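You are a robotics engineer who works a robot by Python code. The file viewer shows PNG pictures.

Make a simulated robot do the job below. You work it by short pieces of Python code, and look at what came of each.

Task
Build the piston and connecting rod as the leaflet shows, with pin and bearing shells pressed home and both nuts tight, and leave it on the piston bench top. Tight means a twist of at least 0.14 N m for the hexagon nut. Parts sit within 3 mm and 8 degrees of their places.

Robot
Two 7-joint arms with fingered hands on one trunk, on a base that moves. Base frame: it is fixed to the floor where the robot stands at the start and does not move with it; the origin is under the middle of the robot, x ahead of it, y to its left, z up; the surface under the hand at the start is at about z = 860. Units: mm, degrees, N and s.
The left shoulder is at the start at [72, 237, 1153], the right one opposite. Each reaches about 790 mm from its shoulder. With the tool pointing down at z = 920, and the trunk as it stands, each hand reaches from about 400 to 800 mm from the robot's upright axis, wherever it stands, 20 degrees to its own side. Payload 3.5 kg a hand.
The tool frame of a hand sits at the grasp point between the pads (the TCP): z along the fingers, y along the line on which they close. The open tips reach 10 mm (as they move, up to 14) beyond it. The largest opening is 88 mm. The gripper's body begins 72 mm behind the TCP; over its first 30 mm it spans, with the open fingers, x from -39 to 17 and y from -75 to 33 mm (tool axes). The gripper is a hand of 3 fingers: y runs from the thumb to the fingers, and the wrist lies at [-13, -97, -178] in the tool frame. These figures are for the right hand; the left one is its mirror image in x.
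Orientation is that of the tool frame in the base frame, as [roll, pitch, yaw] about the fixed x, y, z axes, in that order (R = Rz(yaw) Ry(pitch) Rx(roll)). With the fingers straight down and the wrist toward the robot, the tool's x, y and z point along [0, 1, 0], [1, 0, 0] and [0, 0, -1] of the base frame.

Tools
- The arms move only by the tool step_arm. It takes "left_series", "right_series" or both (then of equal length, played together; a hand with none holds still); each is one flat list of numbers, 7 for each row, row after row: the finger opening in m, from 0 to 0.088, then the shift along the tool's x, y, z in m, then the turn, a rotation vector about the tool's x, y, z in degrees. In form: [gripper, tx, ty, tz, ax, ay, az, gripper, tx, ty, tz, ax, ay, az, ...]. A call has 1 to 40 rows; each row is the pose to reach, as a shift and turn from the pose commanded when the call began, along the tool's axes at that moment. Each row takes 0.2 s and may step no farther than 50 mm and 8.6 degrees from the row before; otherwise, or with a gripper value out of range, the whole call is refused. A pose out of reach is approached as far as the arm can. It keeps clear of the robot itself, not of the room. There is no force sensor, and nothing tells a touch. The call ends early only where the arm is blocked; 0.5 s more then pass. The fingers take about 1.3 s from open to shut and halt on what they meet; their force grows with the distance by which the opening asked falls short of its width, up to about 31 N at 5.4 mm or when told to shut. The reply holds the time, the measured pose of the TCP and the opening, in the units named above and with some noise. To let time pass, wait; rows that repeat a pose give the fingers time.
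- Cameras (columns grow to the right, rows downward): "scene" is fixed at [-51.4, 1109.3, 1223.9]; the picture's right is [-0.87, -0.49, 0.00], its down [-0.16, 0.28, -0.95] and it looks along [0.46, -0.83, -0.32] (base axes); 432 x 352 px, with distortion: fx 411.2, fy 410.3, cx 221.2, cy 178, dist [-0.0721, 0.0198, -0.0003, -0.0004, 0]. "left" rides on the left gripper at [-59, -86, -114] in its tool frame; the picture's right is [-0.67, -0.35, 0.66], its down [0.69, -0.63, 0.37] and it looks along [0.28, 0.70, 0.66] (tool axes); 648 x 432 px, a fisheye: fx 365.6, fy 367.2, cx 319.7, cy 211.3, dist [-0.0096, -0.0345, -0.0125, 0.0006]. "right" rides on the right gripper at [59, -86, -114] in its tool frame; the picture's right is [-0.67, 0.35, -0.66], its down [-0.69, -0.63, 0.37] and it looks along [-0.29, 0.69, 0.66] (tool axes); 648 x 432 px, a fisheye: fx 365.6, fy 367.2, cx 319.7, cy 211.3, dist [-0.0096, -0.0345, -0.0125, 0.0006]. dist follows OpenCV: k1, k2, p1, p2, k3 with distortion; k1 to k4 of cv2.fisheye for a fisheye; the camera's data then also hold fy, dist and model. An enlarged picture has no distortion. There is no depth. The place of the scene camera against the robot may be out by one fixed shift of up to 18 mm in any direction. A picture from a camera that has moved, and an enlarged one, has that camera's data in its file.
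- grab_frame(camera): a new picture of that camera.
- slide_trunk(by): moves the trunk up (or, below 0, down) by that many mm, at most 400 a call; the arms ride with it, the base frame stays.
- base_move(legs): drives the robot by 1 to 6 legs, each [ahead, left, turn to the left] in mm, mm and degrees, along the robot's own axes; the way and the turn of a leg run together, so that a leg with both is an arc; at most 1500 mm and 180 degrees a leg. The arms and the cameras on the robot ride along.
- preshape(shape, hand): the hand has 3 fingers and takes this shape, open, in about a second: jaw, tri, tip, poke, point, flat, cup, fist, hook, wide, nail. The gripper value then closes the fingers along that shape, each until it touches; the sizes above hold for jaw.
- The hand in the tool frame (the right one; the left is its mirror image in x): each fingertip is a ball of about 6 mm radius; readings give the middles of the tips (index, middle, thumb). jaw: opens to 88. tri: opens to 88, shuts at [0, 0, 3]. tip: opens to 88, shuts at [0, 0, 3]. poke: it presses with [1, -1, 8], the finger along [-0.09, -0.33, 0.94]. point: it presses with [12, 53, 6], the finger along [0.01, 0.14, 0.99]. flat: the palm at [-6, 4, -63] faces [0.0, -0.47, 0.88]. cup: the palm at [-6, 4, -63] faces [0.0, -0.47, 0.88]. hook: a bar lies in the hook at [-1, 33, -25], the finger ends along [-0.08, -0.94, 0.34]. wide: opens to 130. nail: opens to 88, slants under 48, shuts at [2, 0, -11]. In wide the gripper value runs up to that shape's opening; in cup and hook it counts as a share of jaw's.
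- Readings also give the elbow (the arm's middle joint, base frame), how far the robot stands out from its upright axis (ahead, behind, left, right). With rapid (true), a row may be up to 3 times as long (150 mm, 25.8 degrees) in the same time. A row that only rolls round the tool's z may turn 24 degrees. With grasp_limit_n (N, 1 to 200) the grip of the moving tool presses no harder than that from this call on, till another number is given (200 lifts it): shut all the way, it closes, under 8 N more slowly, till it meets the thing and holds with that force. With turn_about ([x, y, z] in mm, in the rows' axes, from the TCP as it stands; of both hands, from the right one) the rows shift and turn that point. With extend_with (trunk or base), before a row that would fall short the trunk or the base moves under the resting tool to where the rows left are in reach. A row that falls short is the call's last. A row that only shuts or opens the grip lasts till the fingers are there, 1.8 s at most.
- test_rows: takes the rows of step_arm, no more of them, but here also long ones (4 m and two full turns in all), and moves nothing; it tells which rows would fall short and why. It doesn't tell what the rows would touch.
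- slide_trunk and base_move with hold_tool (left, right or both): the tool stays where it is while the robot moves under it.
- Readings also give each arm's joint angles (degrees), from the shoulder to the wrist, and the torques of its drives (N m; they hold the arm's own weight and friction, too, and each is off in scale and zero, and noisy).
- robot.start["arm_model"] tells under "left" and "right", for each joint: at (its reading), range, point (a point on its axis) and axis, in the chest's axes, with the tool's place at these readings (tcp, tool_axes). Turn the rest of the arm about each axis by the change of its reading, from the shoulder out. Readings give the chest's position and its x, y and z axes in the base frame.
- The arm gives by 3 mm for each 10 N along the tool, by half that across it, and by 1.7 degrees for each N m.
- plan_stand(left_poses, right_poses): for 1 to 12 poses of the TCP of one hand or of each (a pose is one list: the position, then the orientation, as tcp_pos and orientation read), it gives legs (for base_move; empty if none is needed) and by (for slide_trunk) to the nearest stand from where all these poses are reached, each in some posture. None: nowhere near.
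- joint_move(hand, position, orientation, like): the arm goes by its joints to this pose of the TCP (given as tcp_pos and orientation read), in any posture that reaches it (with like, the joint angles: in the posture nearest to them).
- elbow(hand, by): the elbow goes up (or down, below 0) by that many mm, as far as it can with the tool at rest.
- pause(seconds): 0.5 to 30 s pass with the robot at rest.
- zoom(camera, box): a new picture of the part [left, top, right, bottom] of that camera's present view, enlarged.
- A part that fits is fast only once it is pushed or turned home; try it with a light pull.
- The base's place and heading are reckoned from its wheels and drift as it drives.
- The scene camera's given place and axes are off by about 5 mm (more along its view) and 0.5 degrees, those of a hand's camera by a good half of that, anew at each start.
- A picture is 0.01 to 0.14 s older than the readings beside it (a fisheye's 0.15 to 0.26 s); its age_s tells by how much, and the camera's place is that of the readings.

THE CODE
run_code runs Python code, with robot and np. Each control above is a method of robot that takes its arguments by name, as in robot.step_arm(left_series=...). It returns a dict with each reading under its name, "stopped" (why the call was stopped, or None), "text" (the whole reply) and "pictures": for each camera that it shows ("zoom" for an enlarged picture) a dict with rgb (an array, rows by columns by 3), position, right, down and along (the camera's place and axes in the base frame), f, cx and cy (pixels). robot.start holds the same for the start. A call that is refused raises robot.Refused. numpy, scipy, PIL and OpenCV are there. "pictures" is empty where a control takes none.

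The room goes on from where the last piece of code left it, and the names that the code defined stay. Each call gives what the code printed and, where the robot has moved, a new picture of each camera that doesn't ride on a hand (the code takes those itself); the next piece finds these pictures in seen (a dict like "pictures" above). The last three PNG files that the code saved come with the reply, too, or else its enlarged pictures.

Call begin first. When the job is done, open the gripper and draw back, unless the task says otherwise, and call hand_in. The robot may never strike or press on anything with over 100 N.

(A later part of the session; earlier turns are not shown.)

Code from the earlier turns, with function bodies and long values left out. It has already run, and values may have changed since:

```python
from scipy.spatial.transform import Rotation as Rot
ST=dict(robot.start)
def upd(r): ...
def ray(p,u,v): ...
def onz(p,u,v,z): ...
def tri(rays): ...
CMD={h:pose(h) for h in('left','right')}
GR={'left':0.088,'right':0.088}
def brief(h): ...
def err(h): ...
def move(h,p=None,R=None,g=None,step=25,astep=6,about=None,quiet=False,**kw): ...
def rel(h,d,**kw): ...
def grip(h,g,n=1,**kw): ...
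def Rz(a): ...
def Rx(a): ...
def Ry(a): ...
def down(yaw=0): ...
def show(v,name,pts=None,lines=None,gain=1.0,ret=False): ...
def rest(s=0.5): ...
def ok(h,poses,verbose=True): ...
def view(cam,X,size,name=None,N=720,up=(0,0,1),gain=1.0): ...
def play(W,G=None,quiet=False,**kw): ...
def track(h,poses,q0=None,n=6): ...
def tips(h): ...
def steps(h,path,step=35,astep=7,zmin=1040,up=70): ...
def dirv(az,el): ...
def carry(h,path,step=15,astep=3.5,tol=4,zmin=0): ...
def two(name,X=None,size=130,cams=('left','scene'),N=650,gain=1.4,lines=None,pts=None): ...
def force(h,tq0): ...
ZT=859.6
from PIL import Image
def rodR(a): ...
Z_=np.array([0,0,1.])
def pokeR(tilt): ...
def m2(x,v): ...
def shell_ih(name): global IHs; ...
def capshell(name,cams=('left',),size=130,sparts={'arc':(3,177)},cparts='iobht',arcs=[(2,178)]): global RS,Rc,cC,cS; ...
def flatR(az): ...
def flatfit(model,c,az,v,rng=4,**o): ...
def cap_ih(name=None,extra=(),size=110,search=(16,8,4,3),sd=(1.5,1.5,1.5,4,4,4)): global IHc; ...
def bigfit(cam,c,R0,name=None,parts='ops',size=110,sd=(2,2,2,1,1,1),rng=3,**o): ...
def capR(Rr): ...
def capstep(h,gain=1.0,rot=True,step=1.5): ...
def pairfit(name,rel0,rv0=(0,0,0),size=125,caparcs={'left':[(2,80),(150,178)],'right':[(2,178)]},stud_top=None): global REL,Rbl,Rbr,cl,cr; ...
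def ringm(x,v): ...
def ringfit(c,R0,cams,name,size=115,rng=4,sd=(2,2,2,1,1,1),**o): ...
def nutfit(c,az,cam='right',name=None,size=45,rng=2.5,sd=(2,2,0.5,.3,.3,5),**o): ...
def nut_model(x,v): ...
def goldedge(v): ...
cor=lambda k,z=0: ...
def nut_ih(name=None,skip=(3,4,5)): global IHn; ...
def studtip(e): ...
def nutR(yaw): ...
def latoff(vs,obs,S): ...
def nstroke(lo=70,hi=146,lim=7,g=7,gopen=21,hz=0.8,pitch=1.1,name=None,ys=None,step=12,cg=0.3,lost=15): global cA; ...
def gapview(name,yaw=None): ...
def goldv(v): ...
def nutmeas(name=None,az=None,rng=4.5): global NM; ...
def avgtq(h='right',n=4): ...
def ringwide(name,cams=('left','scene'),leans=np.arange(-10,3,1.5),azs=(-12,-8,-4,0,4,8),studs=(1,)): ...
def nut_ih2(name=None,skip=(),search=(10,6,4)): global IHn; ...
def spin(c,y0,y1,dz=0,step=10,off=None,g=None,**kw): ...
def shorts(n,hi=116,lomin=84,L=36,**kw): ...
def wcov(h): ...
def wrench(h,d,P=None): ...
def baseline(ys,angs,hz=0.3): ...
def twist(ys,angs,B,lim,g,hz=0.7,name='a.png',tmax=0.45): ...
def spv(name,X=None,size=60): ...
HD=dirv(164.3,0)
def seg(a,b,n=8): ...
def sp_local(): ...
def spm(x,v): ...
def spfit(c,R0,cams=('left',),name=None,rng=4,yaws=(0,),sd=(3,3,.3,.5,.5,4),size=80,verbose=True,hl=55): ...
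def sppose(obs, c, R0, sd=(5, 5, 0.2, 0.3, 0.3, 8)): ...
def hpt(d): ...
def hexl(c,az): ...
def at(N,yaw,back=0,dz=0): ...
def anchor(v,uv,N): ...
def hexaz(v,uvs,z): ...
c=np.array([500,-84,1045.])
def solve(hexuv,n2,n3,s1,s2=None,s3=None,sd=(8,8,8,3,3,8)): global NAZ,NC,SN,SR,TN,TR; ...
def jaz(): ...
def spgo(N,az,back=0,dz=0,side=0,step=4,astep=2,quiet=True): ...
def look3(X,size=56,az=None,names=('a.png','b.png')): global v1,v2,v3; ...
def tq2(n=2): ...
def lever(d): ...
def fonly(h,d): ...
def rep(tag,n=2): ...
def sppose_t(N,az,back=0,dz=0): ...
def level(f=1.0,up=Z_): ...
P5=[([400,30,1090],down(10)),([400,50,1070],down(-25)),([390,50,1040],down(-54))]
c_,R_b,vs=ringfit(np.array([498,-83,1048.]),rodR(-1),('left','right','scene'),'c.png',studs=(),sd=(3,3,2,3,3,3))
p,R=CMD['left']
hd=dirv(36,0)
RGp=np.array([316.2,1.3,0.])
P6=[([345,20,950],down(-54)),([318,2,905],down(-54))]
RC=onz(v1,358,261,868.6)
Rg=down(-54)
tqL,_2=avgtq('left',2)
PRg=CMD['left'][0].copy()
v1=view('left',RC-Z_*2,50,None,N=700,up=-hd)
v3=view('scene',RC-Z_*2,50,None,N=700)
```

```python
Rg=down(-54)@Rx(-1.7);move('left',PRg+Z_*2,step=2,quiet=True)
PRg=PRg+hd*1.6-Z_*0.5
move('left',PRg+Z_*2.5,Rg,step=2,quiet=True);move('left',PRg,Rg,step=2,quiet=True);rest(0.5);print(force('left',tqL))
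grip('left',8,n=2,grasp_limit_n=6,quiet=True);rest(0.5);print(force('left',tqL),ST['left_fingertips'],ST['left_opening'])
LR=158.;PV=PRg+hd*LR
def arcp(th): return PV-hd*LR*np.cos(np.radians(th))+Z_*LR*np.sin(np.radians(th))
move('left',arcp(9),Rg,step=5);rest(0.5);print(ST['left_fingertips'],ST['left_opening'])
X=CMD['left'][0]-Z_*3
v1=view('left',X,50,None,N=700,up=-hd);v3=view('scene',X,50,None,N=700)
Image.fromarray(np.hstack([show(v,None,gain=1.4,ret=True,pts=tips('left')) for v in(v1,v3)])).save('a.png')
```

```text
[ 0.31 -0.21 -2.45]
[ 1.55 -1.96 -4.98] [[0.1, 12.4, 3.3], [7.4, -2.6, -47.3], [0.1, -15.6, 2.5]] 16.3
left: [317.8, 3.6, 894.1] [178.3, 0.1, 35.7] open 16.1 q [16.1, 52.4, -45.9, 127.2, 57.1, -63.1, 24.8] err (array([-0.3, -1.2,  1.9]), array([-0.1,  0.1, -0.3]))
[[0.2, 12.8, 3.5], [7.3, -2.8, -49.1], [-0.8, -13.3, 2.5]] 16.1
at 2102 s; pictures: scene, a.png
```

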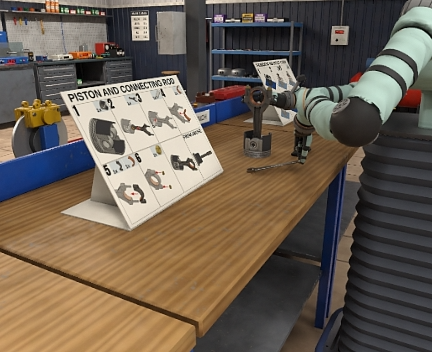

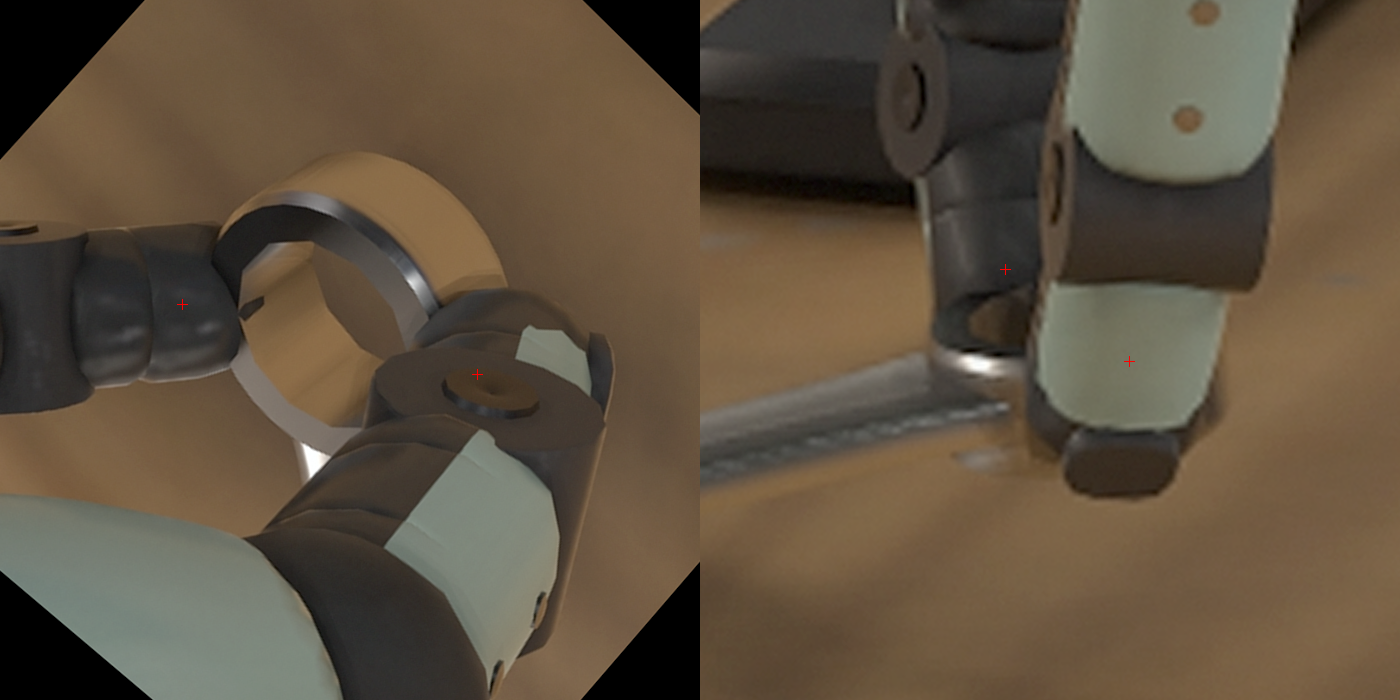

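```python
def Rt(y): return down(y)@Rx(-1.7)
z0=PRg[2]
up=[]
for th in (25,40,55,70,85):
    pv=PV+(np.array([402,52,z0])-PV)*(th-9)/76;up.append((pv-hd*LR*np.cos(np.radians(th))+Z_*LR*np.sin(np.radians(th)),Rt(-54)))
LD=np.array([392,-32,z0]);d2=dirv(75,0)
hang=[(np.array([400,48,z0+168]),Rt(-52)),(np.array([396,8,z0+168]),Rt(-33)),(LD+Z_*168,Rt(-15))]
dn=[(LD+d2*LR*np.cos(np.radians(th))+Z_*LR*np.sin(np.radians(th)),Rt(-15)) for th in (85,70,55,40)]+[(LD+d2*125+Z_*55,Rt(-12)),(LD+d2*122+Z_*8,Rt(-10))]
track('left',up+hang+dn,n=3)
good=ok('left',up+hang+dn);print(good)
```

```text
left [320.   3. 934.] [ 20.  55. -44. 132.  63. -68.  30.] 0.0 elbow [ 123.  339. 1095.] wrist [ 270.   93. 1109.]
   left [329.   7. 969.] [ 24.  58. -41. 134.  69. -72.  33.] 0.0 elbow [ 140.  347. 1116.] wrist [ 279.   97. 1144.]
   left [345.  16. 997.] [ 29.  61. -39. 133.  77. -72.  33.] 0.0 elbow [ 153.  353. 1138.] wrist [ 296.  106. 1172.]
   left [ 367.   29. 1016.] [ 32.  63. -37. 130.  83. -71.  29.] 0.0 elbow [ 161.  358. 1157.] wrist [ 317.  119. 1191.]
   left [ 391.   44. 1025.] [ 34.  64. -36. 125.  88. -70.  24.] 0.0 elbow [ 167.  360. 1168.] wrist [ 341.  134. 1200.]
   left [ 400.   48. 1036.] [ 36.  65. -36. 125.  89. -71.  26.] 0.0 elbow [ 171.  361. 1175.] wrist [ 347.  136. 1210.]
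   left [ 396.    8. 1036.] [ 42.  58. -44. 131.  72. -85.  65.] 0.001 elbow [ 203.  333. 1161.] wrist [ 317.   74. 1210.]
   left [ 392.  -32. 1036.] [  54.   50.  -58.  133.   69. -105.  103.] 0.0 elbow [ 255.  288. 1169.] wrist [ 297.    7. 1210.]
   left [ 396.  -19. 1025.] [  51.   52.  -57.  132.   66. -101.   99.] 0.0 elbow [ 243.  300. 1167.] wrist [ 300.   20. 1200.]
   left [ 406.   20. 1016.] [ 47.  59. -55. 131.  63. -91.  91.] 0.0 elbow [ 216.  330. 1175.] wrist [ 311.   59. 1191.]
   left [415.  56. 997.] [ 42.  64. -53. 129.  60. -81.  83.] 0.0 elbow [ 190.  350. 1178.] wrist [ 320.   94. 1172.]
   left [423.  85. 969.] [ 37.  66. -52. 125.  55. -72.  76.] 0.0 elbow [ 170.  361. 1175.] wrist [ 328.  124. 1144.]
   left [424.  89. 922.] [ 32.  62. -54. 120.  46. -70.  77.] 0.0 elbow [ 161.  352. 1145.] wrist [ 327.  122. 1097.]
   left [424.  86. 876.] [ 27.  56. -53. 114.  38. -67.  77.] 0.0 elbow [ 151.  337. 1110.] wrist [ 325.  116. 1050.]
True
at 2102 s; pictures: scene
```

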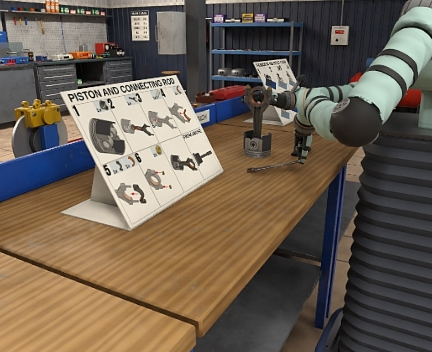

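```python
print(carry('left',up,step=11,astep=3.5,tol=4));rest(0.5)
X=CMD['left'][0]-Z_*3
v1=view('left',X,50,None,N=700,up=-hd);v3=view('scene',X-Z_*75,220,None,N=700)
Image.fromarray(np.hstack([show(v,None,gain=1.4,ret=True) for v in(v1,v3)])).save('a.png');print(ST['left_fingertips'])
```

```text
left: [318.2, 3.1, 936.0] [178.3, 0.1, 35.7] open 16.1 q [20.2, 55.3, -44.0, 132.9, 62.6, -68.9, 31.1] (array([-1.4,  0.2,  1.7]), array([-0.1,  0.1, -0.3])) [122.6, 338.9, 1096.2]
left: [328.0, 6.6, 968.9] [178.3, 0.0, 35.7] open 16.1 q [24.0, 57.8, -41.2, 135.0, 69.5, -72.1, 33.3] (array([-1.1, -0.6, -0.2]), array([-0. , -0. , -0.3])) [136.1, 348.3, 1118.7]
left: [344.9, 15.6, 997.0] [178.3, 0.1, 35.7] open 16.1 q [28.5, 60.8, -39.1, 134.3, 76.6, -72.5, 33.1] (array([-0.5, -0.7,  0.1]), array([-0.1,  0.1, -0.3])) [154.6, 354.0, 1140.6]
left: [365.8, 28.0, 1016.3] [178.3, 0.1, 35.7] open 16.1 q [32.0, 63.1, -37.4, 131.0, 83.2, -71.8, 29.7] (array([-0.8, -1. ,  0.3]), array([-0.1,  0.1, -0.3])) [161.8, 360.2, 1156.7]
left: [390.2, 42.9, 1027.2] [178.3, 0.1, 35.7] open 16.1 q [34.1, 64.4, -36.1, 126.3, 88.5, -70.7, 24.3] (array([-0.7, -1. ,  2.3]), array([-0.1,  0.1, -0.3])) [167.7, 358.6, 1167.3]
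True
[[0.2, 12.8, 3.5], [7.3, -2.8, -49.1], [-0.8, -13.3, 2.5]]
at 2108 s; pictures: scene, a.png
```

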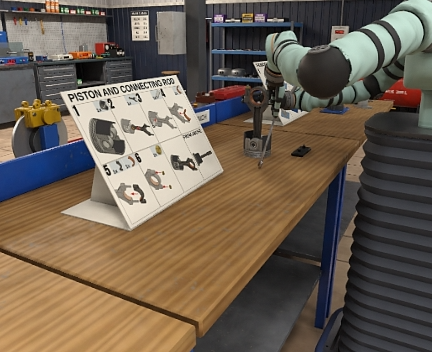

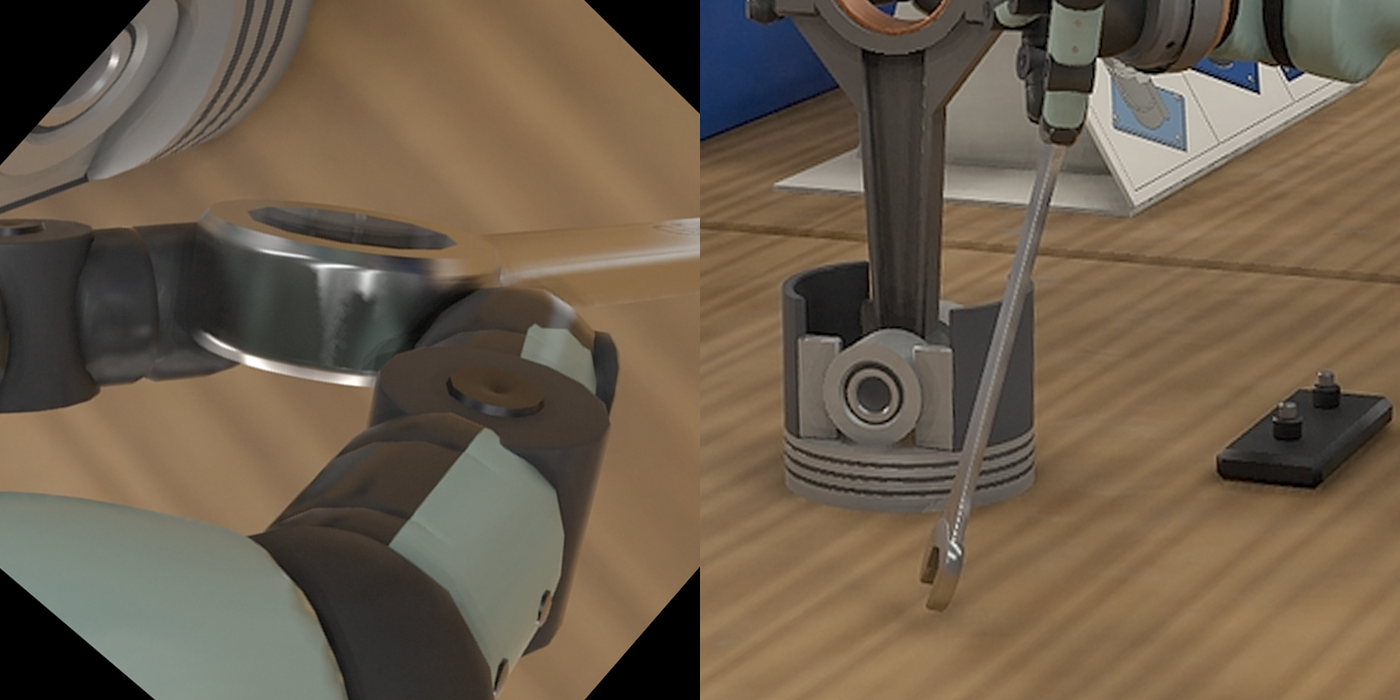

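```python
print(carry('left',hang,step=12,astep=4,tol=4));rest(1)
X=CMD['left'][0]-Z_*3
v1=view('left',X-Z_*60,200,None,N=700);v3=view('scene',X-Z_*80,220,None,N=700)
L=[np.array([X,X-Z_*165]),np.array([LD-Z_*8,LD-Z_*8+d2*50])]
Image.fromarray(np.hstack([show(v,None,gain=1.4,ret=True,lines=L) for v in(v1,v3)])).save('a.png');print(ST['left_fingertips'])
```

```text
left: [400.6, 46.1, 1037.2] [178.3, 0.3, 37.5] open 16.1 q [35.9, 64.9, -35.8, 125.2, 89.9, -71.4, 26.0] (array([ 0.6, -1.9,  1.7]), array([-0.2,  0.2, -0.5])) [170.8, 361.4, 1177.3]
left: [396.0, 8.0, 1036.2] [178.4, -0.2, 56.5] open 16.1 q [40.9, 57.2, -42.8, 132.1, 72.3, -86.5, 64.9] (array([0. , 0. , 0.7]), array([ 0.2, -0. , -0.5])) [201.8, 332.5, 1160.1]
left: [391.3, -32.9, 1036.9] [178.3, -0.1, 74.6] open 16.1 q [48.1, 45.9, -51.4, 133.3, 69.5, -111.3, 100.7] (array([-0.7, -0.9,  1.4]), array([ 0.1, -0. , -0.4])) [246.4, 279.3, 1142.9]
True
[[0.2, 12.8, 3.5], [7.3, -2.8, -49.1], [-0.8, -13.3, 2.5]]
at 2113 s; pictures: scene, a.png
```

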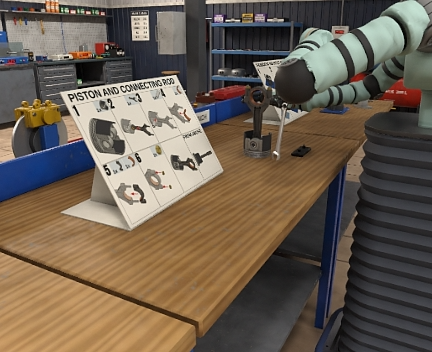

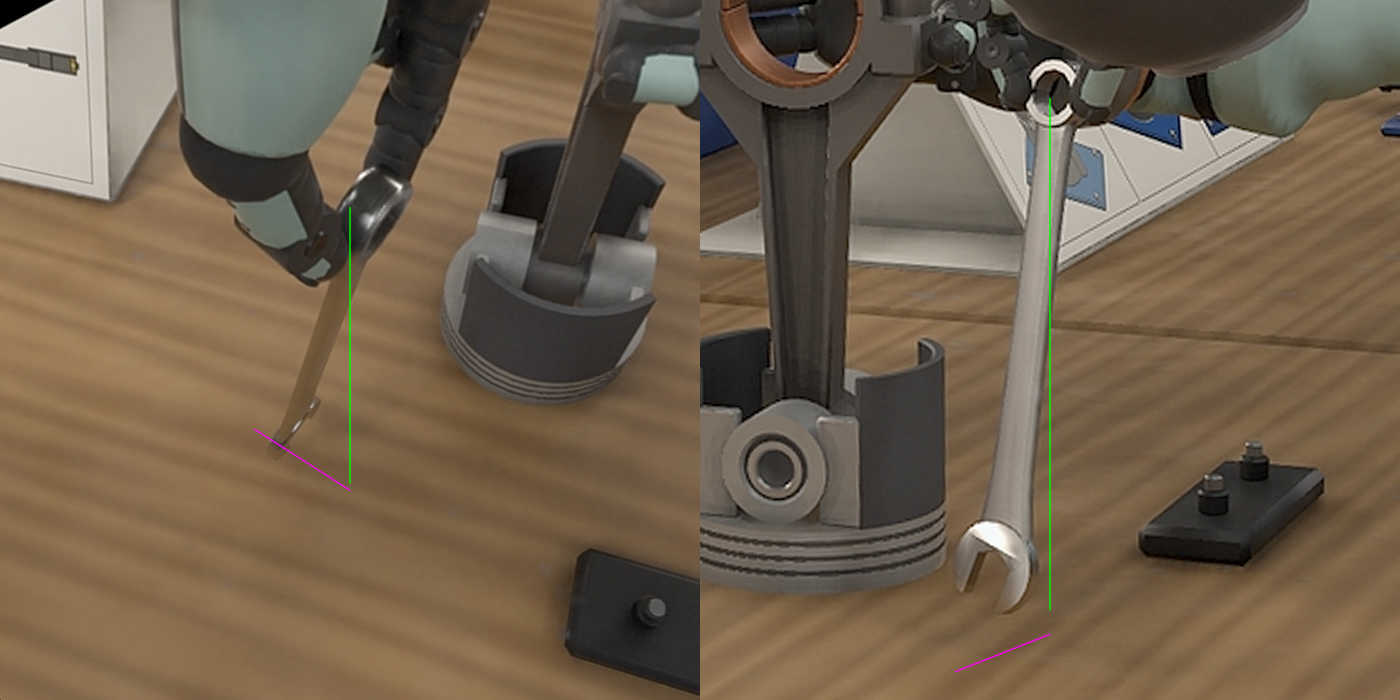

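```python
p0=CMD['left'][0].copy()
T1=(p0,Rt(-15)@Ry(-27))
PV2=np.array([p0[0],p0[1],z0])-d2*32
dn=[(PV2+d2*LR*np.cos(np.radians(th))+Z_*(LR*np.sin(np.radians(th))+dz),Rt(-15)@Ry(t)) for th,t,dz in ((78,-27,-1),(66,-22,-2),(52,-15,-2),(38,-8,-2),(24,-3,-2),(12,0,-1))]
if ok('left',[T1]+dn):
    print(carry('left',[T1],step=12,astep=3.5,tol=4));rest(0.5)
    X=CMD['left'][0]-Z_*3
    v1=view('left',X-Z_*60,200,None,N=700);v3=view('scene',X-Z_*80,220,None,N=700)
    L=[np.array([X,X-Z_*165]),np.array([PV2-Z_*8,PV2-Z_*8+d2*50])]
    Image.fromarray(np.hstack([show(v,None,gain=1.4,ret=True,lines=L) for v in(v1,v3)])).save('a.png');print(ST['left_fingertips'])
```

```text
left: [391.5, -32.4, 1037.0] [178.1, 27.0, 74.0] open 16.1 q [31.4, 51.7, -35.6, 130.5, 69.2, -76.2, 81.7] (array([-0.5, -0.4,  1.5]), array([-0. ,  0. , -0.1])) [178.8, 322.5, 1112.1]
True
[[0.2, 12.8, 3.5], [7.3, -2.8, -49.1], [-0.8, -13.3, 2.5]]
at 2115 s; pictures: scene, a.png
```

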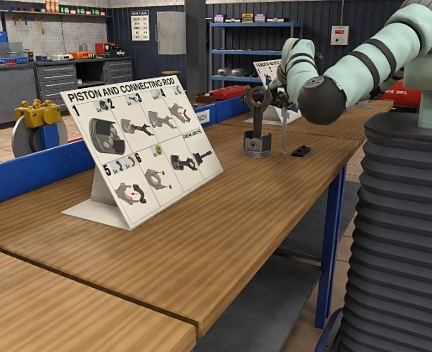

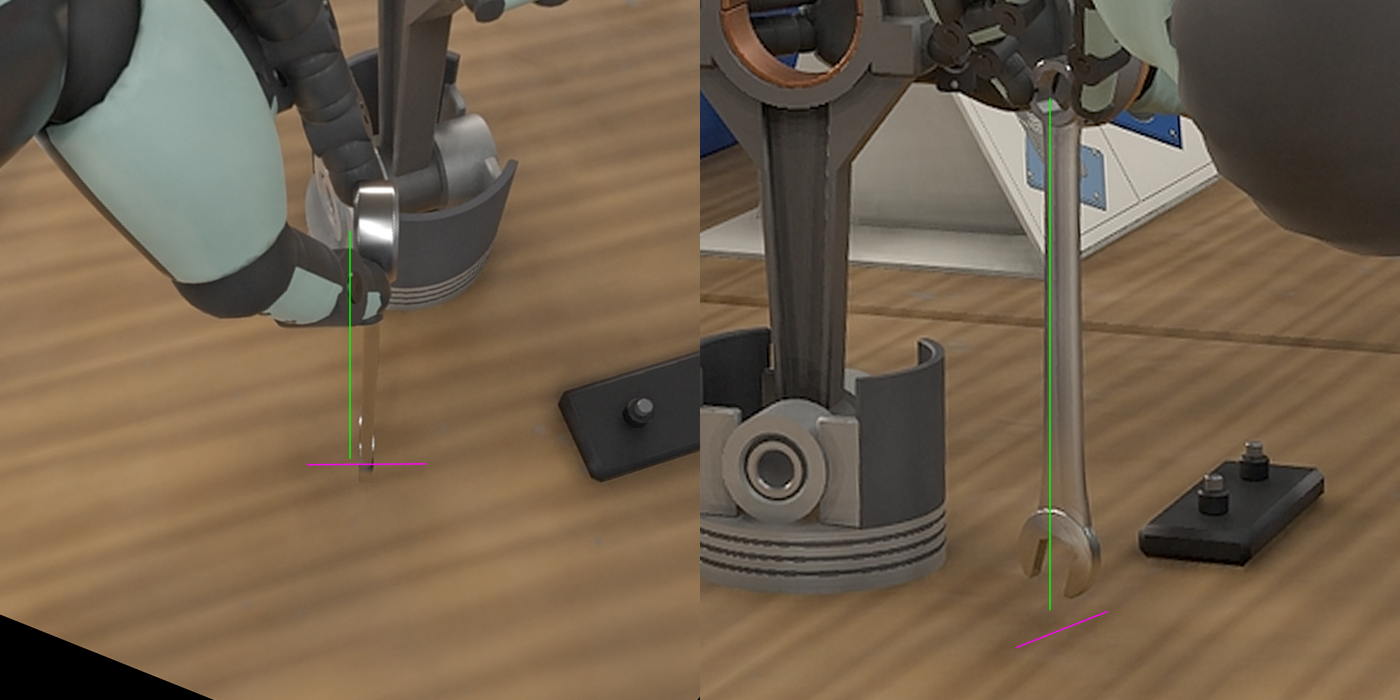

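```python
T2=(p0,Rt(-15)@Ry(-40))
if ok('left',[T2,(p0-Z_*20,T2[1])]):
    print(carry('left',[T2],step=12,astep=3.5,tol=4));tqL,_2=avgtq('left',1)
    for dz in (8,11,13,15,17,19):
        move('left',p0-Z_*dz,step=4,quiet=True);rest(0.5);F=force('left',tqL);print(dz,F)
        if F[2]<-1.2: break
    X=CMD['left'][0]-Z_*3
    v1=view('left',X-Z_*80,200,None,N=700);v3=view('scene',X-Z_*80,220,None,N=700)
    B=np.array([X[0],X[1],ZT]);L=[np.array([X,B]),np.array([B-d2*30,B+d2*30])]
    Image.fromarray(np.hstack([show(v,None,gain=1.4,ret=True,lines=L) for v in(v1,v3)])).save('a.png');print(ST['left_fingertips'],ST['left_opening'],CMD['left'][0])
```

```text
left: [391.3, -32.8, 1037.2] [177.7, 40.2, 73.3] open 16.0 q [24.3, 52.2, -30.7, 126.6, 74.8, -60.8, 70.8] (array([-0.7, -0.8,  1.7]), array([-0.2,  0. , -0.2])) [149.3, 331.0, 1098.5]
True
8 [-1.41  1.09  0.59]
11 [-0.78  0.45  0.9 ]
13 [-1.12  0.55  0.39]
15 [-1.2   0.16 -3.41]
[[0.2, 12.8, 3.5], [7.0, -1.8, -49.8], [-0.8, -13.3, 2.5]] 16.1 [ 392.   -32.  1020.5]
at 2121 s; pictures: scene, a.png
```

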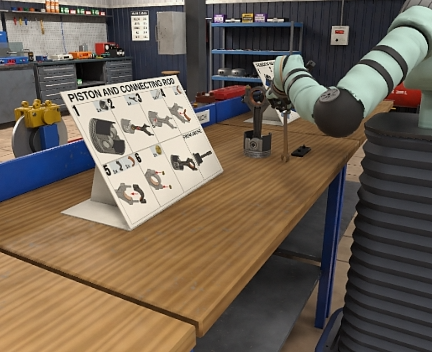

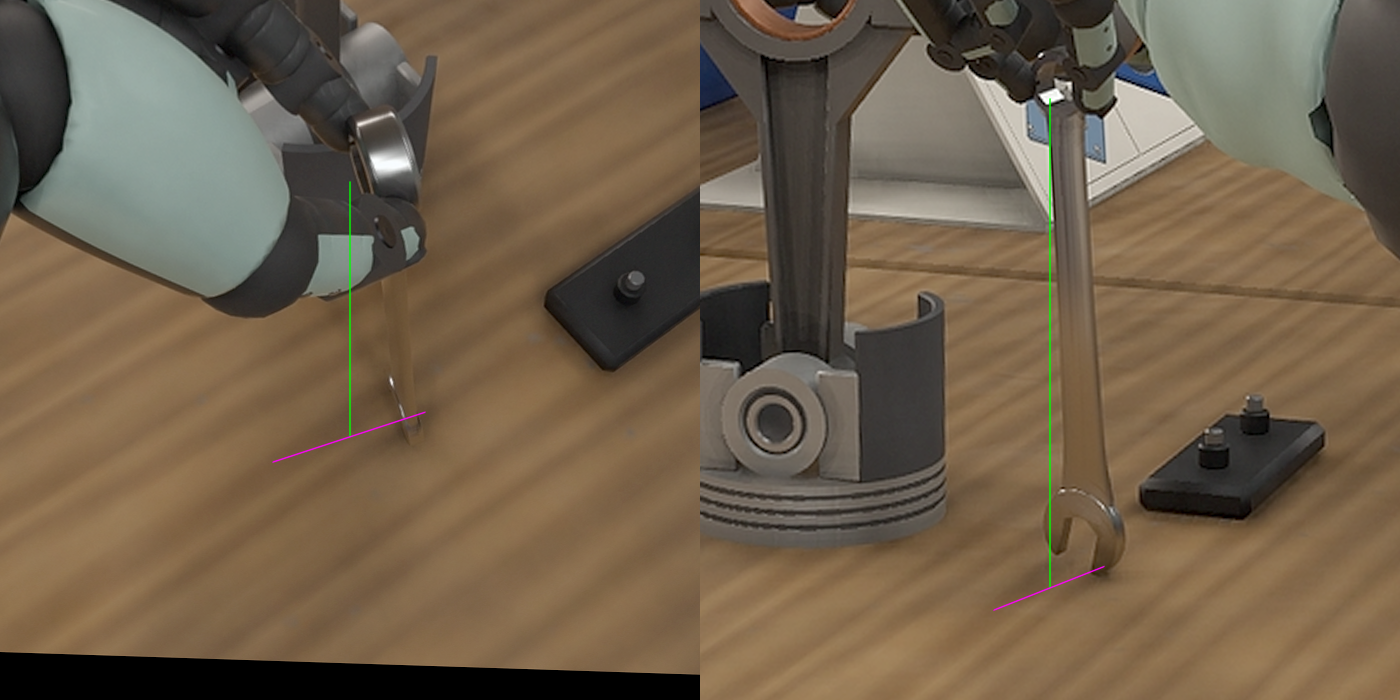

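```python
PV2=np.array([392,-32,ZT])-d2*22;L2=162
dn=[]
for th,t,push in ((76,-37,0),(66,-31,0),(54,-24,0),(40,-16,0),(27,-9,4),(15,-4,10),(7,0,15),(3.4,0,16)):
    R=Rt(-15)@Ry(t);dn.append((PV2+d2*(L2*np.cos(np.radians(th))-push)+Z_*L2*np.sin(np.radians(th))-R[:,2]*3,R))
if ok('left',dn):
    print(carry('left',dn,step=9,astep=3.5,tol=4));rest(0.5)
    X=CMD['left'][0]-Z_*3
    v1=view('left',X-d2*70,200,None,N=700,up=-d2);v3=view('scene',X-d2*70,160,None,N=700)
    Image.fromarray(np.hstack([show(v,None,gain=1.4,ret=True) for v in(v1,v3)])).save('a.png');print(ST['left_fingertips'],ST['left_opening'],CMD['left'][0])
```

```text
left: [396.1, -14.6, 1020.1] [178.0, 37.0, 73.4] open 16.1 q [23.2, 54.2, -31.0, 125.1, 74.7, -59.9, 67.1] (array([-0.7, -1. ,  0.9]), array([ 0. ,  0.1, -0.4])) [142.2, 335.1, 1105.2]
left: [403.0, 11.4, 1011.7] [178.1, 31.4, 73.7] open 16.1 q [23.5, 57.1, -31.0, 124.3, 74.3, -61.4, 65.3] (array([-0.7, -0.5,  1.5]), array([-0.4,  0.2, -0.3])) [141.7, 347.0, 1116.6]
left: [411.8, 39.2, 995.0] [178.2, 24.1, 73.8] open 16.0 q [23.3, 59.2, -31.9, 123.1, 71.9, -63.0, 62.8] (array([ 0.6, -0.7,  1.6]), array([-0.1,  0.1, -0.5])) [135.4, 355.4, 1127.4]
left: [419.4, 67.1, 965.9] [178.4, 16.3, 74.3] open 16.0 q [21.7, 58.7, -32.8, 120.8, 66.2, -65.1, 60.1] (array([ 0.8, -0.3, -0.7]), array([-0.3,  0.2, -0.3])) [131.9, 349.5, 1120.4]
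left: [421.7, 81.5, 936.8] [178.4, 9.1, 74.1] open 16.0 q [20.6, 56.9, -35.3, 118.9, 58.3, -66.7, 59.0] (array([-1. , -1.3,  0.7]), array([-0.1,  0.1, -0.6])) [127.2, 348.5, 1112.2]
left: [423.6, 88.1, 905.1] [178.5, 4.1, 74.7] open 16.0 q [19.2, 53.6, -37.7, 116.2, 50.1, -67.4, 58.8] (array([-0.6, -0.4,  0.6]), array([-0. ,  0.2, -0.2])) [125.2, 334.0, 1089.1]
left: [423.2, 86.6, 882.8] [178.4, 0.1, 74.6] open 16.0 q [18.3, 50.5, -39.7, 114.3, 43.4, -68.5, 59.0] (array([-0.8, -1. ,  0.5]), array([-0.1,  0.1, -0.4])) [119.2, 325.7, 1078.6]
left: [423.6, 87.4, 873.0] [178.4, 0.2, 74.6] open 16.0 q [17.8, 49.6, -40.2, 112.8, 41.9, -66.9, 58.2] (array([-0.3, -0.1,  0.8]), array([-0.2,  0.1, -0.4])) [117.6, 323.3, 1075.6]
True
[[0.2, 12.8, 3.5], [7.0, -1.8, -49.8], [-0.8, -13.3, 2.5]] 16.0 [423.93  87.52 872.21]
at 2131 s; pictures: scene, a.png
```

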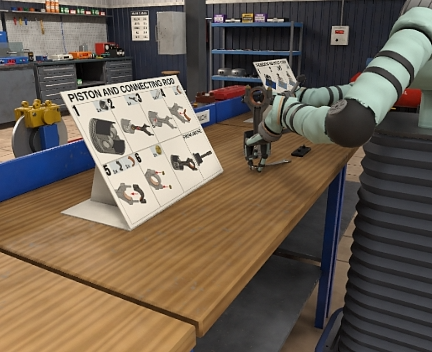

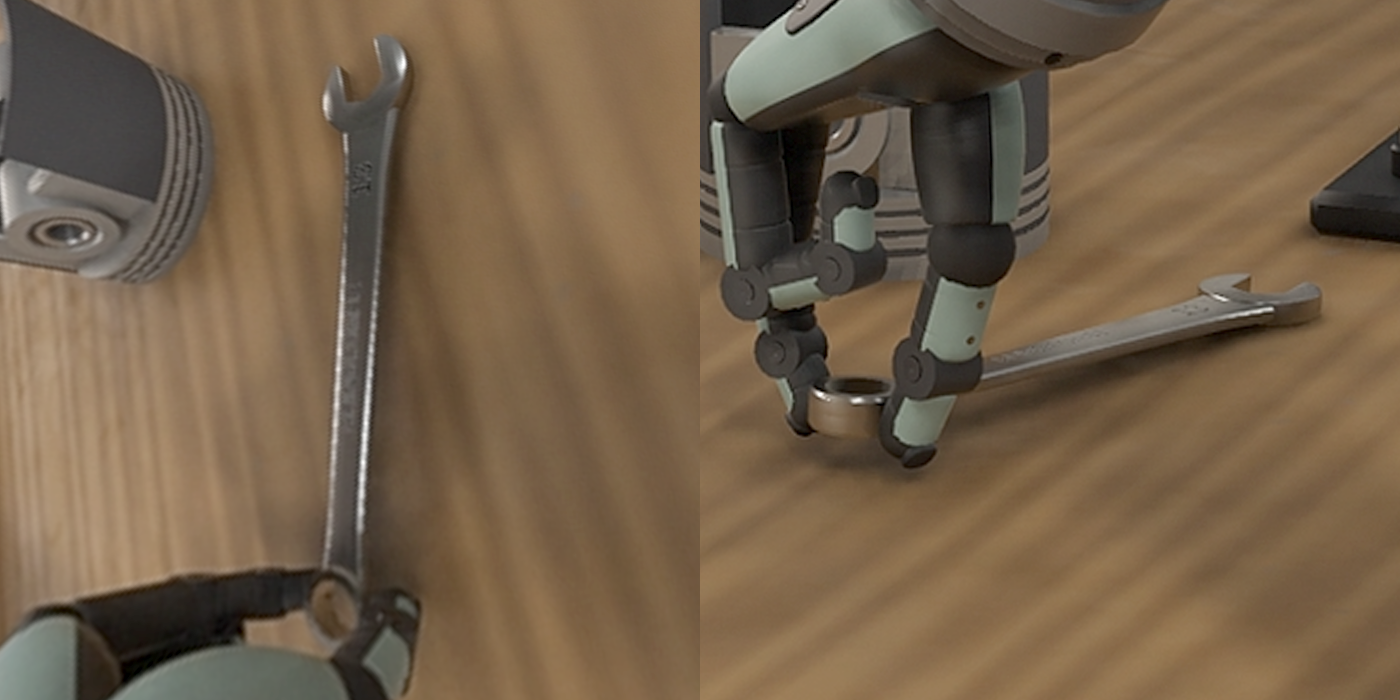

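```python
rel('left',[0,0,-2.5],step=2,quiet=True)
play({'left':[CMD['left']]*4},{'left':[0.02,0.023,0.027,0.032]},quiet=True,grasp_limit_n=200)
rel('left',[0,0,25],step=8,quiet=True)
move('left',[400,15,915],down(-15),step=18,quiet=True)
r=upd(robot.preshape(shape='nail',hand='left'));GR['left']=0.088;grip('left',24,n=4,quiet=True)
move('left',[398,-3,880],down(-15),step=15);rest(0.5)
v1=view('left',np.array([390,-35,865.]),110,'a.png',N=900,up=-d2,gain=1.4)
vs=two('b.png',c,150,cams=('right','scene'),N=700,gain=1.5,pts=tips('right'))
```

```text
left: [396.3, -4.3, 881.8] [-180.0, 0.3, 74.7] open 23.9 q [21.4, 37.2, -46.0, 116.7, 39.0, -85.5, 70.5] err (array([-1.7, -1.3,  1.8]), array([-0.3,  0.1, -0.3]))
at 2142 s; pictures: scene, a.png, b.png
```

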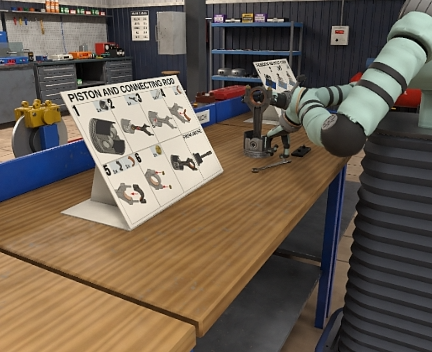

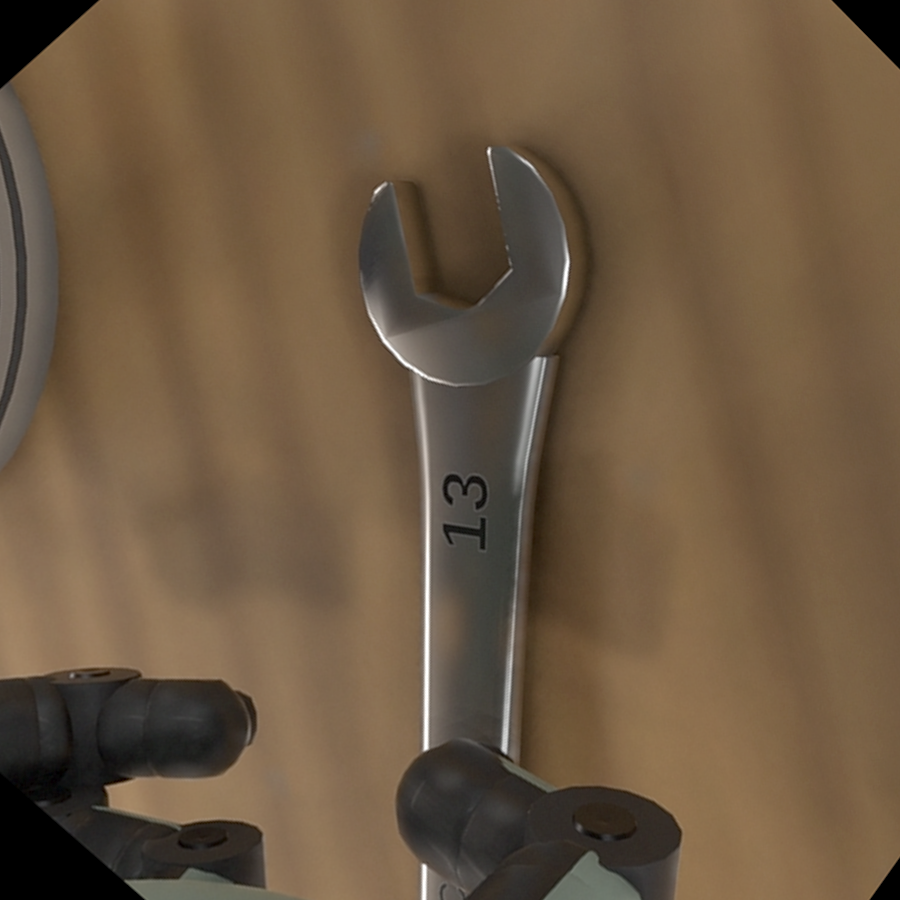

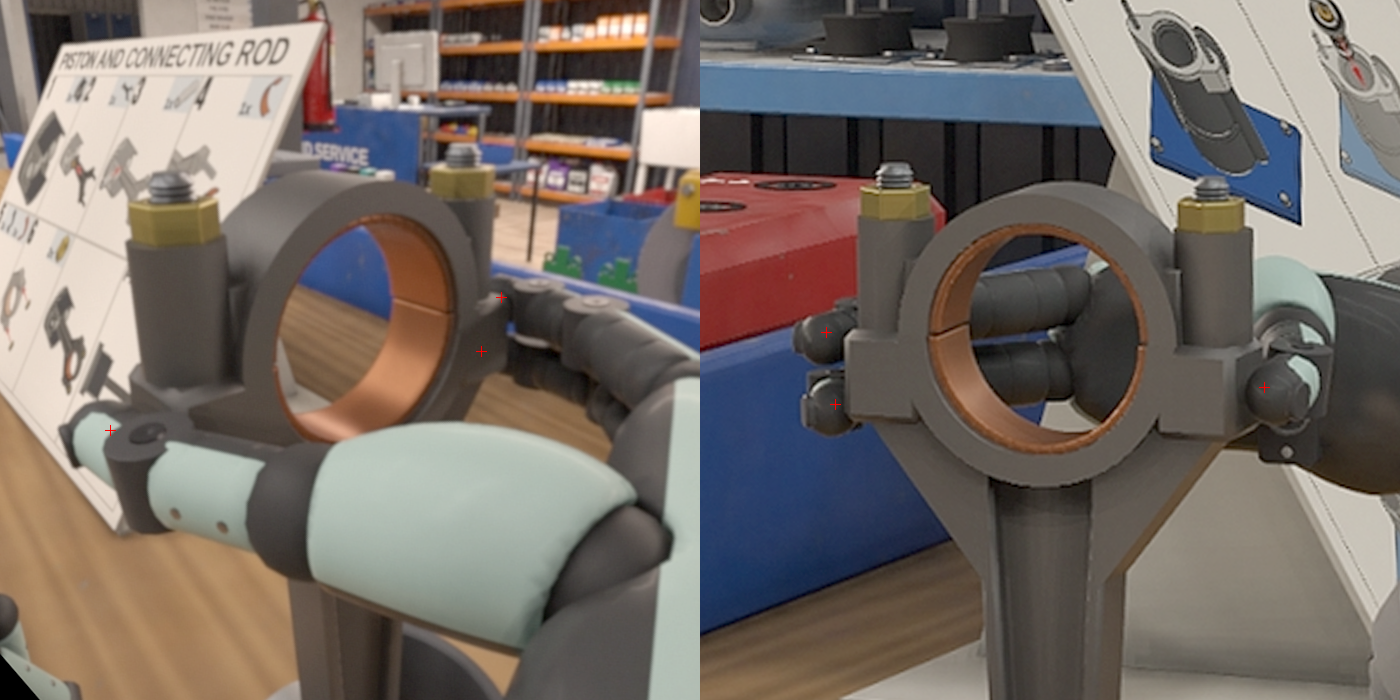

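```python
SN,SR=sppose([(v1,[(415,294),(390,183),(511,269),(490,149),(474,306)])],np.array([381,-58,865]),Rz(268))
YW=np.degrees(np.arctan2(*(SR@HD)[[1,0]]))-90;print(YW,hpt(61),onz(v1,474,700,863.2));RS=down(YW+0.3)
PN=hpt(61);PN[2]=ZT-5.5;PN=PN+RS[:,0]*2.2+np.array([0.6,0.8,0])
move('left',PN+Z_*10,RS,step=6,quiet=True);move('left',PN+Z_*4,RS,step=3,quiet=True);tqL,_2=avgtq('left',2)
for dz in (1,0,-1,-2):
    move('left',PN+Z_*dz,RS,step=2,quiet=True);rest(0.5);F=force('left',tqL);print(dz,F)
    if F[2]<-2.2: break
PN=CMD['left'][0].copy()
grip('left',0,n=2,grasp_limit_n=5,quiet=True);rest(0.5);print(force('left',tqL),ST['left_fingertips'],ST['left_opening'])
grip('left',0,n=2,grasp_limit_n=7,quiet=True)
z1=PN[2];move('left',PN+Z_*5,RS,step=2)
print(carry('left',[([392,-18,z1+6],down(-10)),([388,-35,z1+14],down(-4))],step=6,astep=2.5,tol=4));rest(0.5)
v1=view('left',np.array([378,-110,880.]),100,None,N=700,up=(0,-1,0));v4=view('scene',np.array([378,-100,878.]),100,None,N=700)
Image.fromarray(np.hstack([show(v,None,gain=1.5,ret=True) for v in(v1,v4)])).save('a.png')
```

```text
N [382.71 -58.24 865.  ] jaw az 269.7 normal [-0.  0.  1.] rms 0.27
-16.017514659092612 [399.55   1.59 864.98] [395.87  -3.36 863.2 ]
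1 [-0.25  0.36  0.69]
0 [-0.22 -0.25 -0.93]
-1 [ 0.42 -0.6  -2.13]
-2 [-0.86  0.66 -3.38]
[-1.87  0.4  -2.31] [[-3.3, 9.0, -9.7], [6.6, -3.0, -46.2], [-2.0, -13.3, -11.9]] 9.4
left: [399.3, 4.7, 857.8] [-179.7, 0.1, 74.3] open 7.8 q [20.2, 37.8, -46.9, 113.1, 36.1, -79.2, 67.5] err (array([-1.4,  0.2,  0.7]), array([-0. ,  0.3,  0. ]))
left: [390.9, -17.6, 859.1] [-179.9, 0.3, 79.5] open 7.8 q [19.3, 32.3, -47.6, 113.9, 32.5, -87.6, 75.6] (array([-1.1,  0.4,  1. ]), array([-0.3,  0.2, -0.5])) [133.8, 247.3, 1019.1]
left: [386.7, -35.0, 867.0] [-179.8, 0.1, 85.7] open 7.8 q [18.2, 26.0, -46.6, 114.1, 30.1, -96.9, 82.3] (array([-1.3,  0. ,  0.9]), array([-0.1,  0.2, -0.3])) [129.7, 219.7, 1002.6]
True
at 2155 s; pictures: scene, a.png
```

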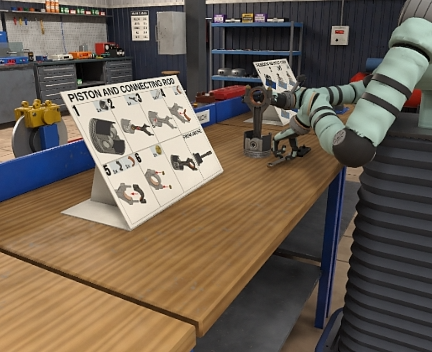

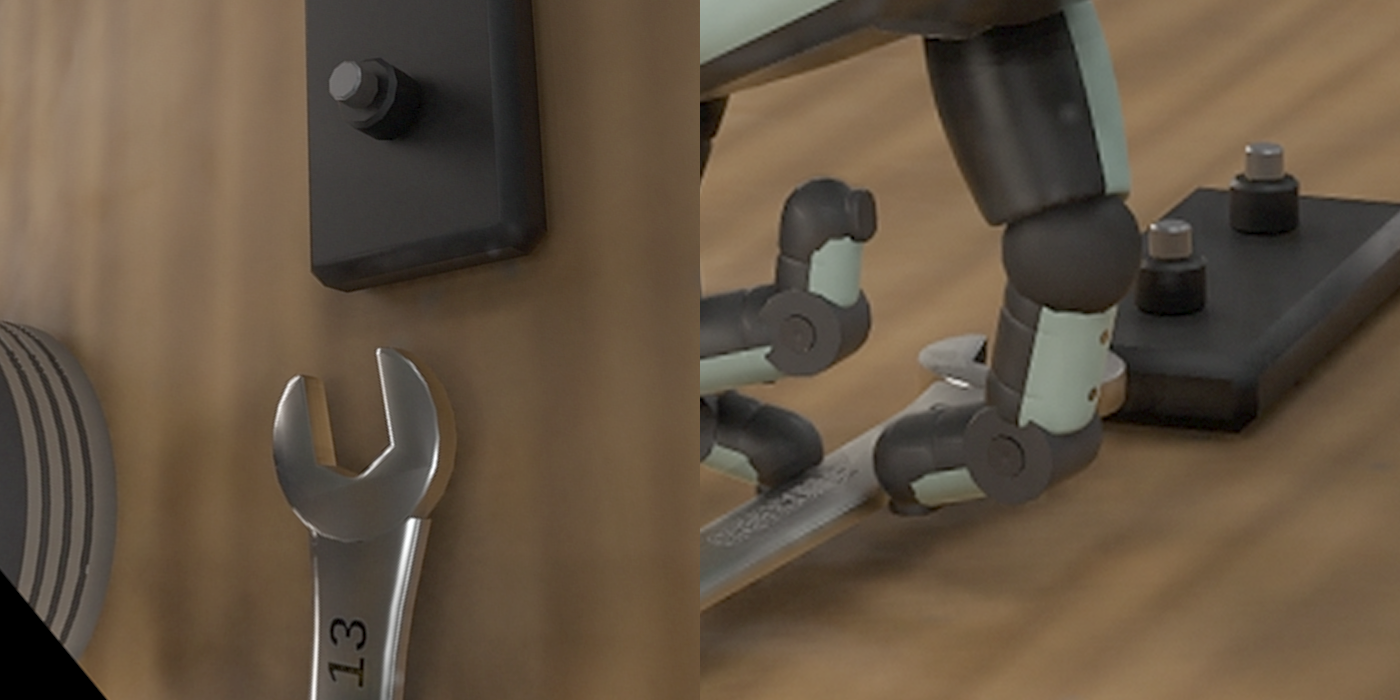

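```python
SN,SR=sppose([(v1,[(319,462),(301,376),(391,443),(380,349),(360,478)])],np.array([380,-99,878]),Rz(280),sd=(8,8,1.5,8,8,8))
d=np.array([379.5,-131.5])-SN[:2];print(d)
rel('left',[0,0,5.5],step=3,quiet=True);rest(0.5)
v4=view('scene',np.array([378,-100,878.]),100,'b.png',N=700,gain=1.5)
p=CMD['left'][0]+np.r_[d,0]
print(carry('left',[(p,down(-4))],step=5,tol=4));tqL,_2=avgtq('left',2)
for dz in(-3,-5,-7,-9):
    move('left',p+Z_*dz,None,step=2,quiet=True);rest(0.5);F=force('left',tqL);print(dz,F,ST['left_opening'])
    if F[2]<-1.6: break
v1=view('left',np.array([378,-125,878.]),100,None,N=700,up=(0,-1,0));v4=view('scene',np.array([378,-110,876.]),100,None,N=700)
Image.fromarray(np.hstack([show(v,None,gain=1.5,ret=True) for v in(v1,v4)])).save('a.png');print(CMD['left'][0])
```

```text
N [380.55 -99.21 876.49] jaw az 280.8 normal [-0.02  0.02  1.  ] rms 0.24
[ -1.05 -32.29]
left: [386.9, -68.5, 874.7] [-180.0, 0.0, 85.6] open 7.9 q [20.1, 20.7, -48.4, 112.1, 29.3, -101.3, 84.7] (array([-0. , -1.2,  3.1]), array([ 0. ,  0. , -0.4])) [139.2, 191.4, 998.1]
True
-3 [-0.48  0.82  0.87] 7.9
-5 [ 0.42  0.26 -0.46] 7.3
-7 [ 0.13  0.44 -0.99] 6.0
-9 [-0.37  0.91 -2.55] 7.3
[386.95 -67.29 862.6 ]
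at 2163 s; pictures: scene, b.png, a.png
```

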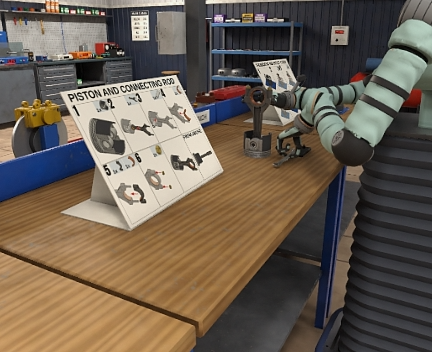

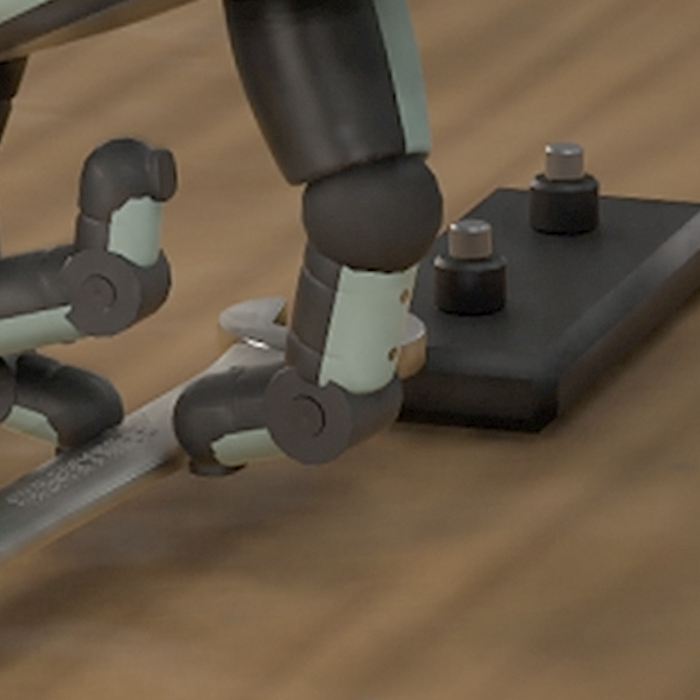

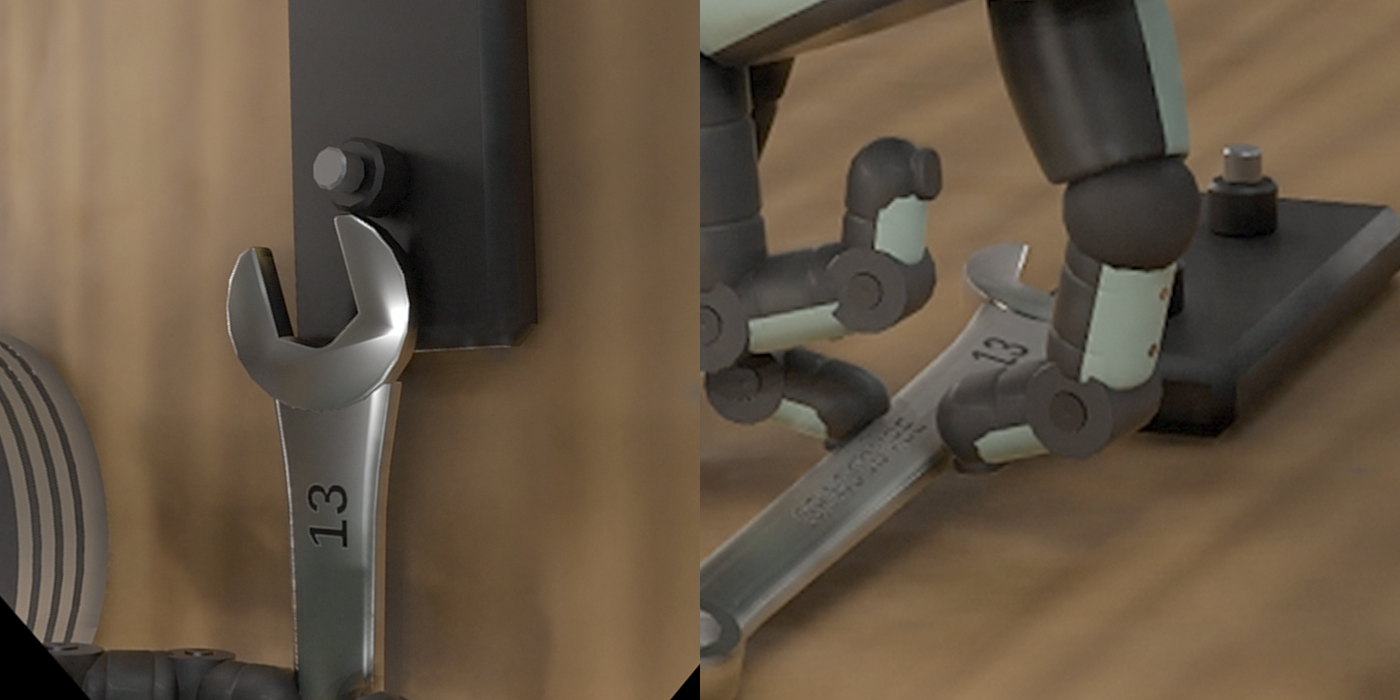

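```python
PR=CMD['left'][0].copy()
grip('left',12,n=2,quiet=True);grip('left',25,n=2,grasp_limit_n=200,quiet=True)
move('left',PR+Z_*25,None,step=6,quiet=True);move('left',PR+[-12,0,45],None,step=12,quiet=True)
r=upd(robot.preshape(shape='jaw',hand='left'));GR['left']=0.088
grip('left',26,n=4)
move('left',PR+[1,5,35],None,step=12);rest(0.5)
v1=view('left',np.array([383,-100,874.]),110,None,N=700,up=(0,-1,0));v4=view('scene',np.array([385,-65,872.]),110,None,N=700)
Image.fromarray(np.hstack([show(v,None,gain=1.5,ret=True) for v in(v1,v4)])).save('a.png')
```

```text
left: [373.1, -67.8, 908.6] [-179.8, 0.0, 85.7] open 25.5 q [18.9, 18.9, -45.3, 119.1, 33.7, -111.3, 85.7] err (array([-1.8, -0.5,  1. ]), array([ 0. ,  0.2, -0.3]))
left: [388.0, -61.9, 899.3] [-179.8, 0.0, 85.7] open 25.5 q [20.1, 20.2, -45.2, 116.1, 33.3, -107.0, 84.2] err (array([0.1, 0.4, 1.7]), array([ 0. ,  0.2, -0.3]))
at 2172 s; pictures: scene, a.png
```

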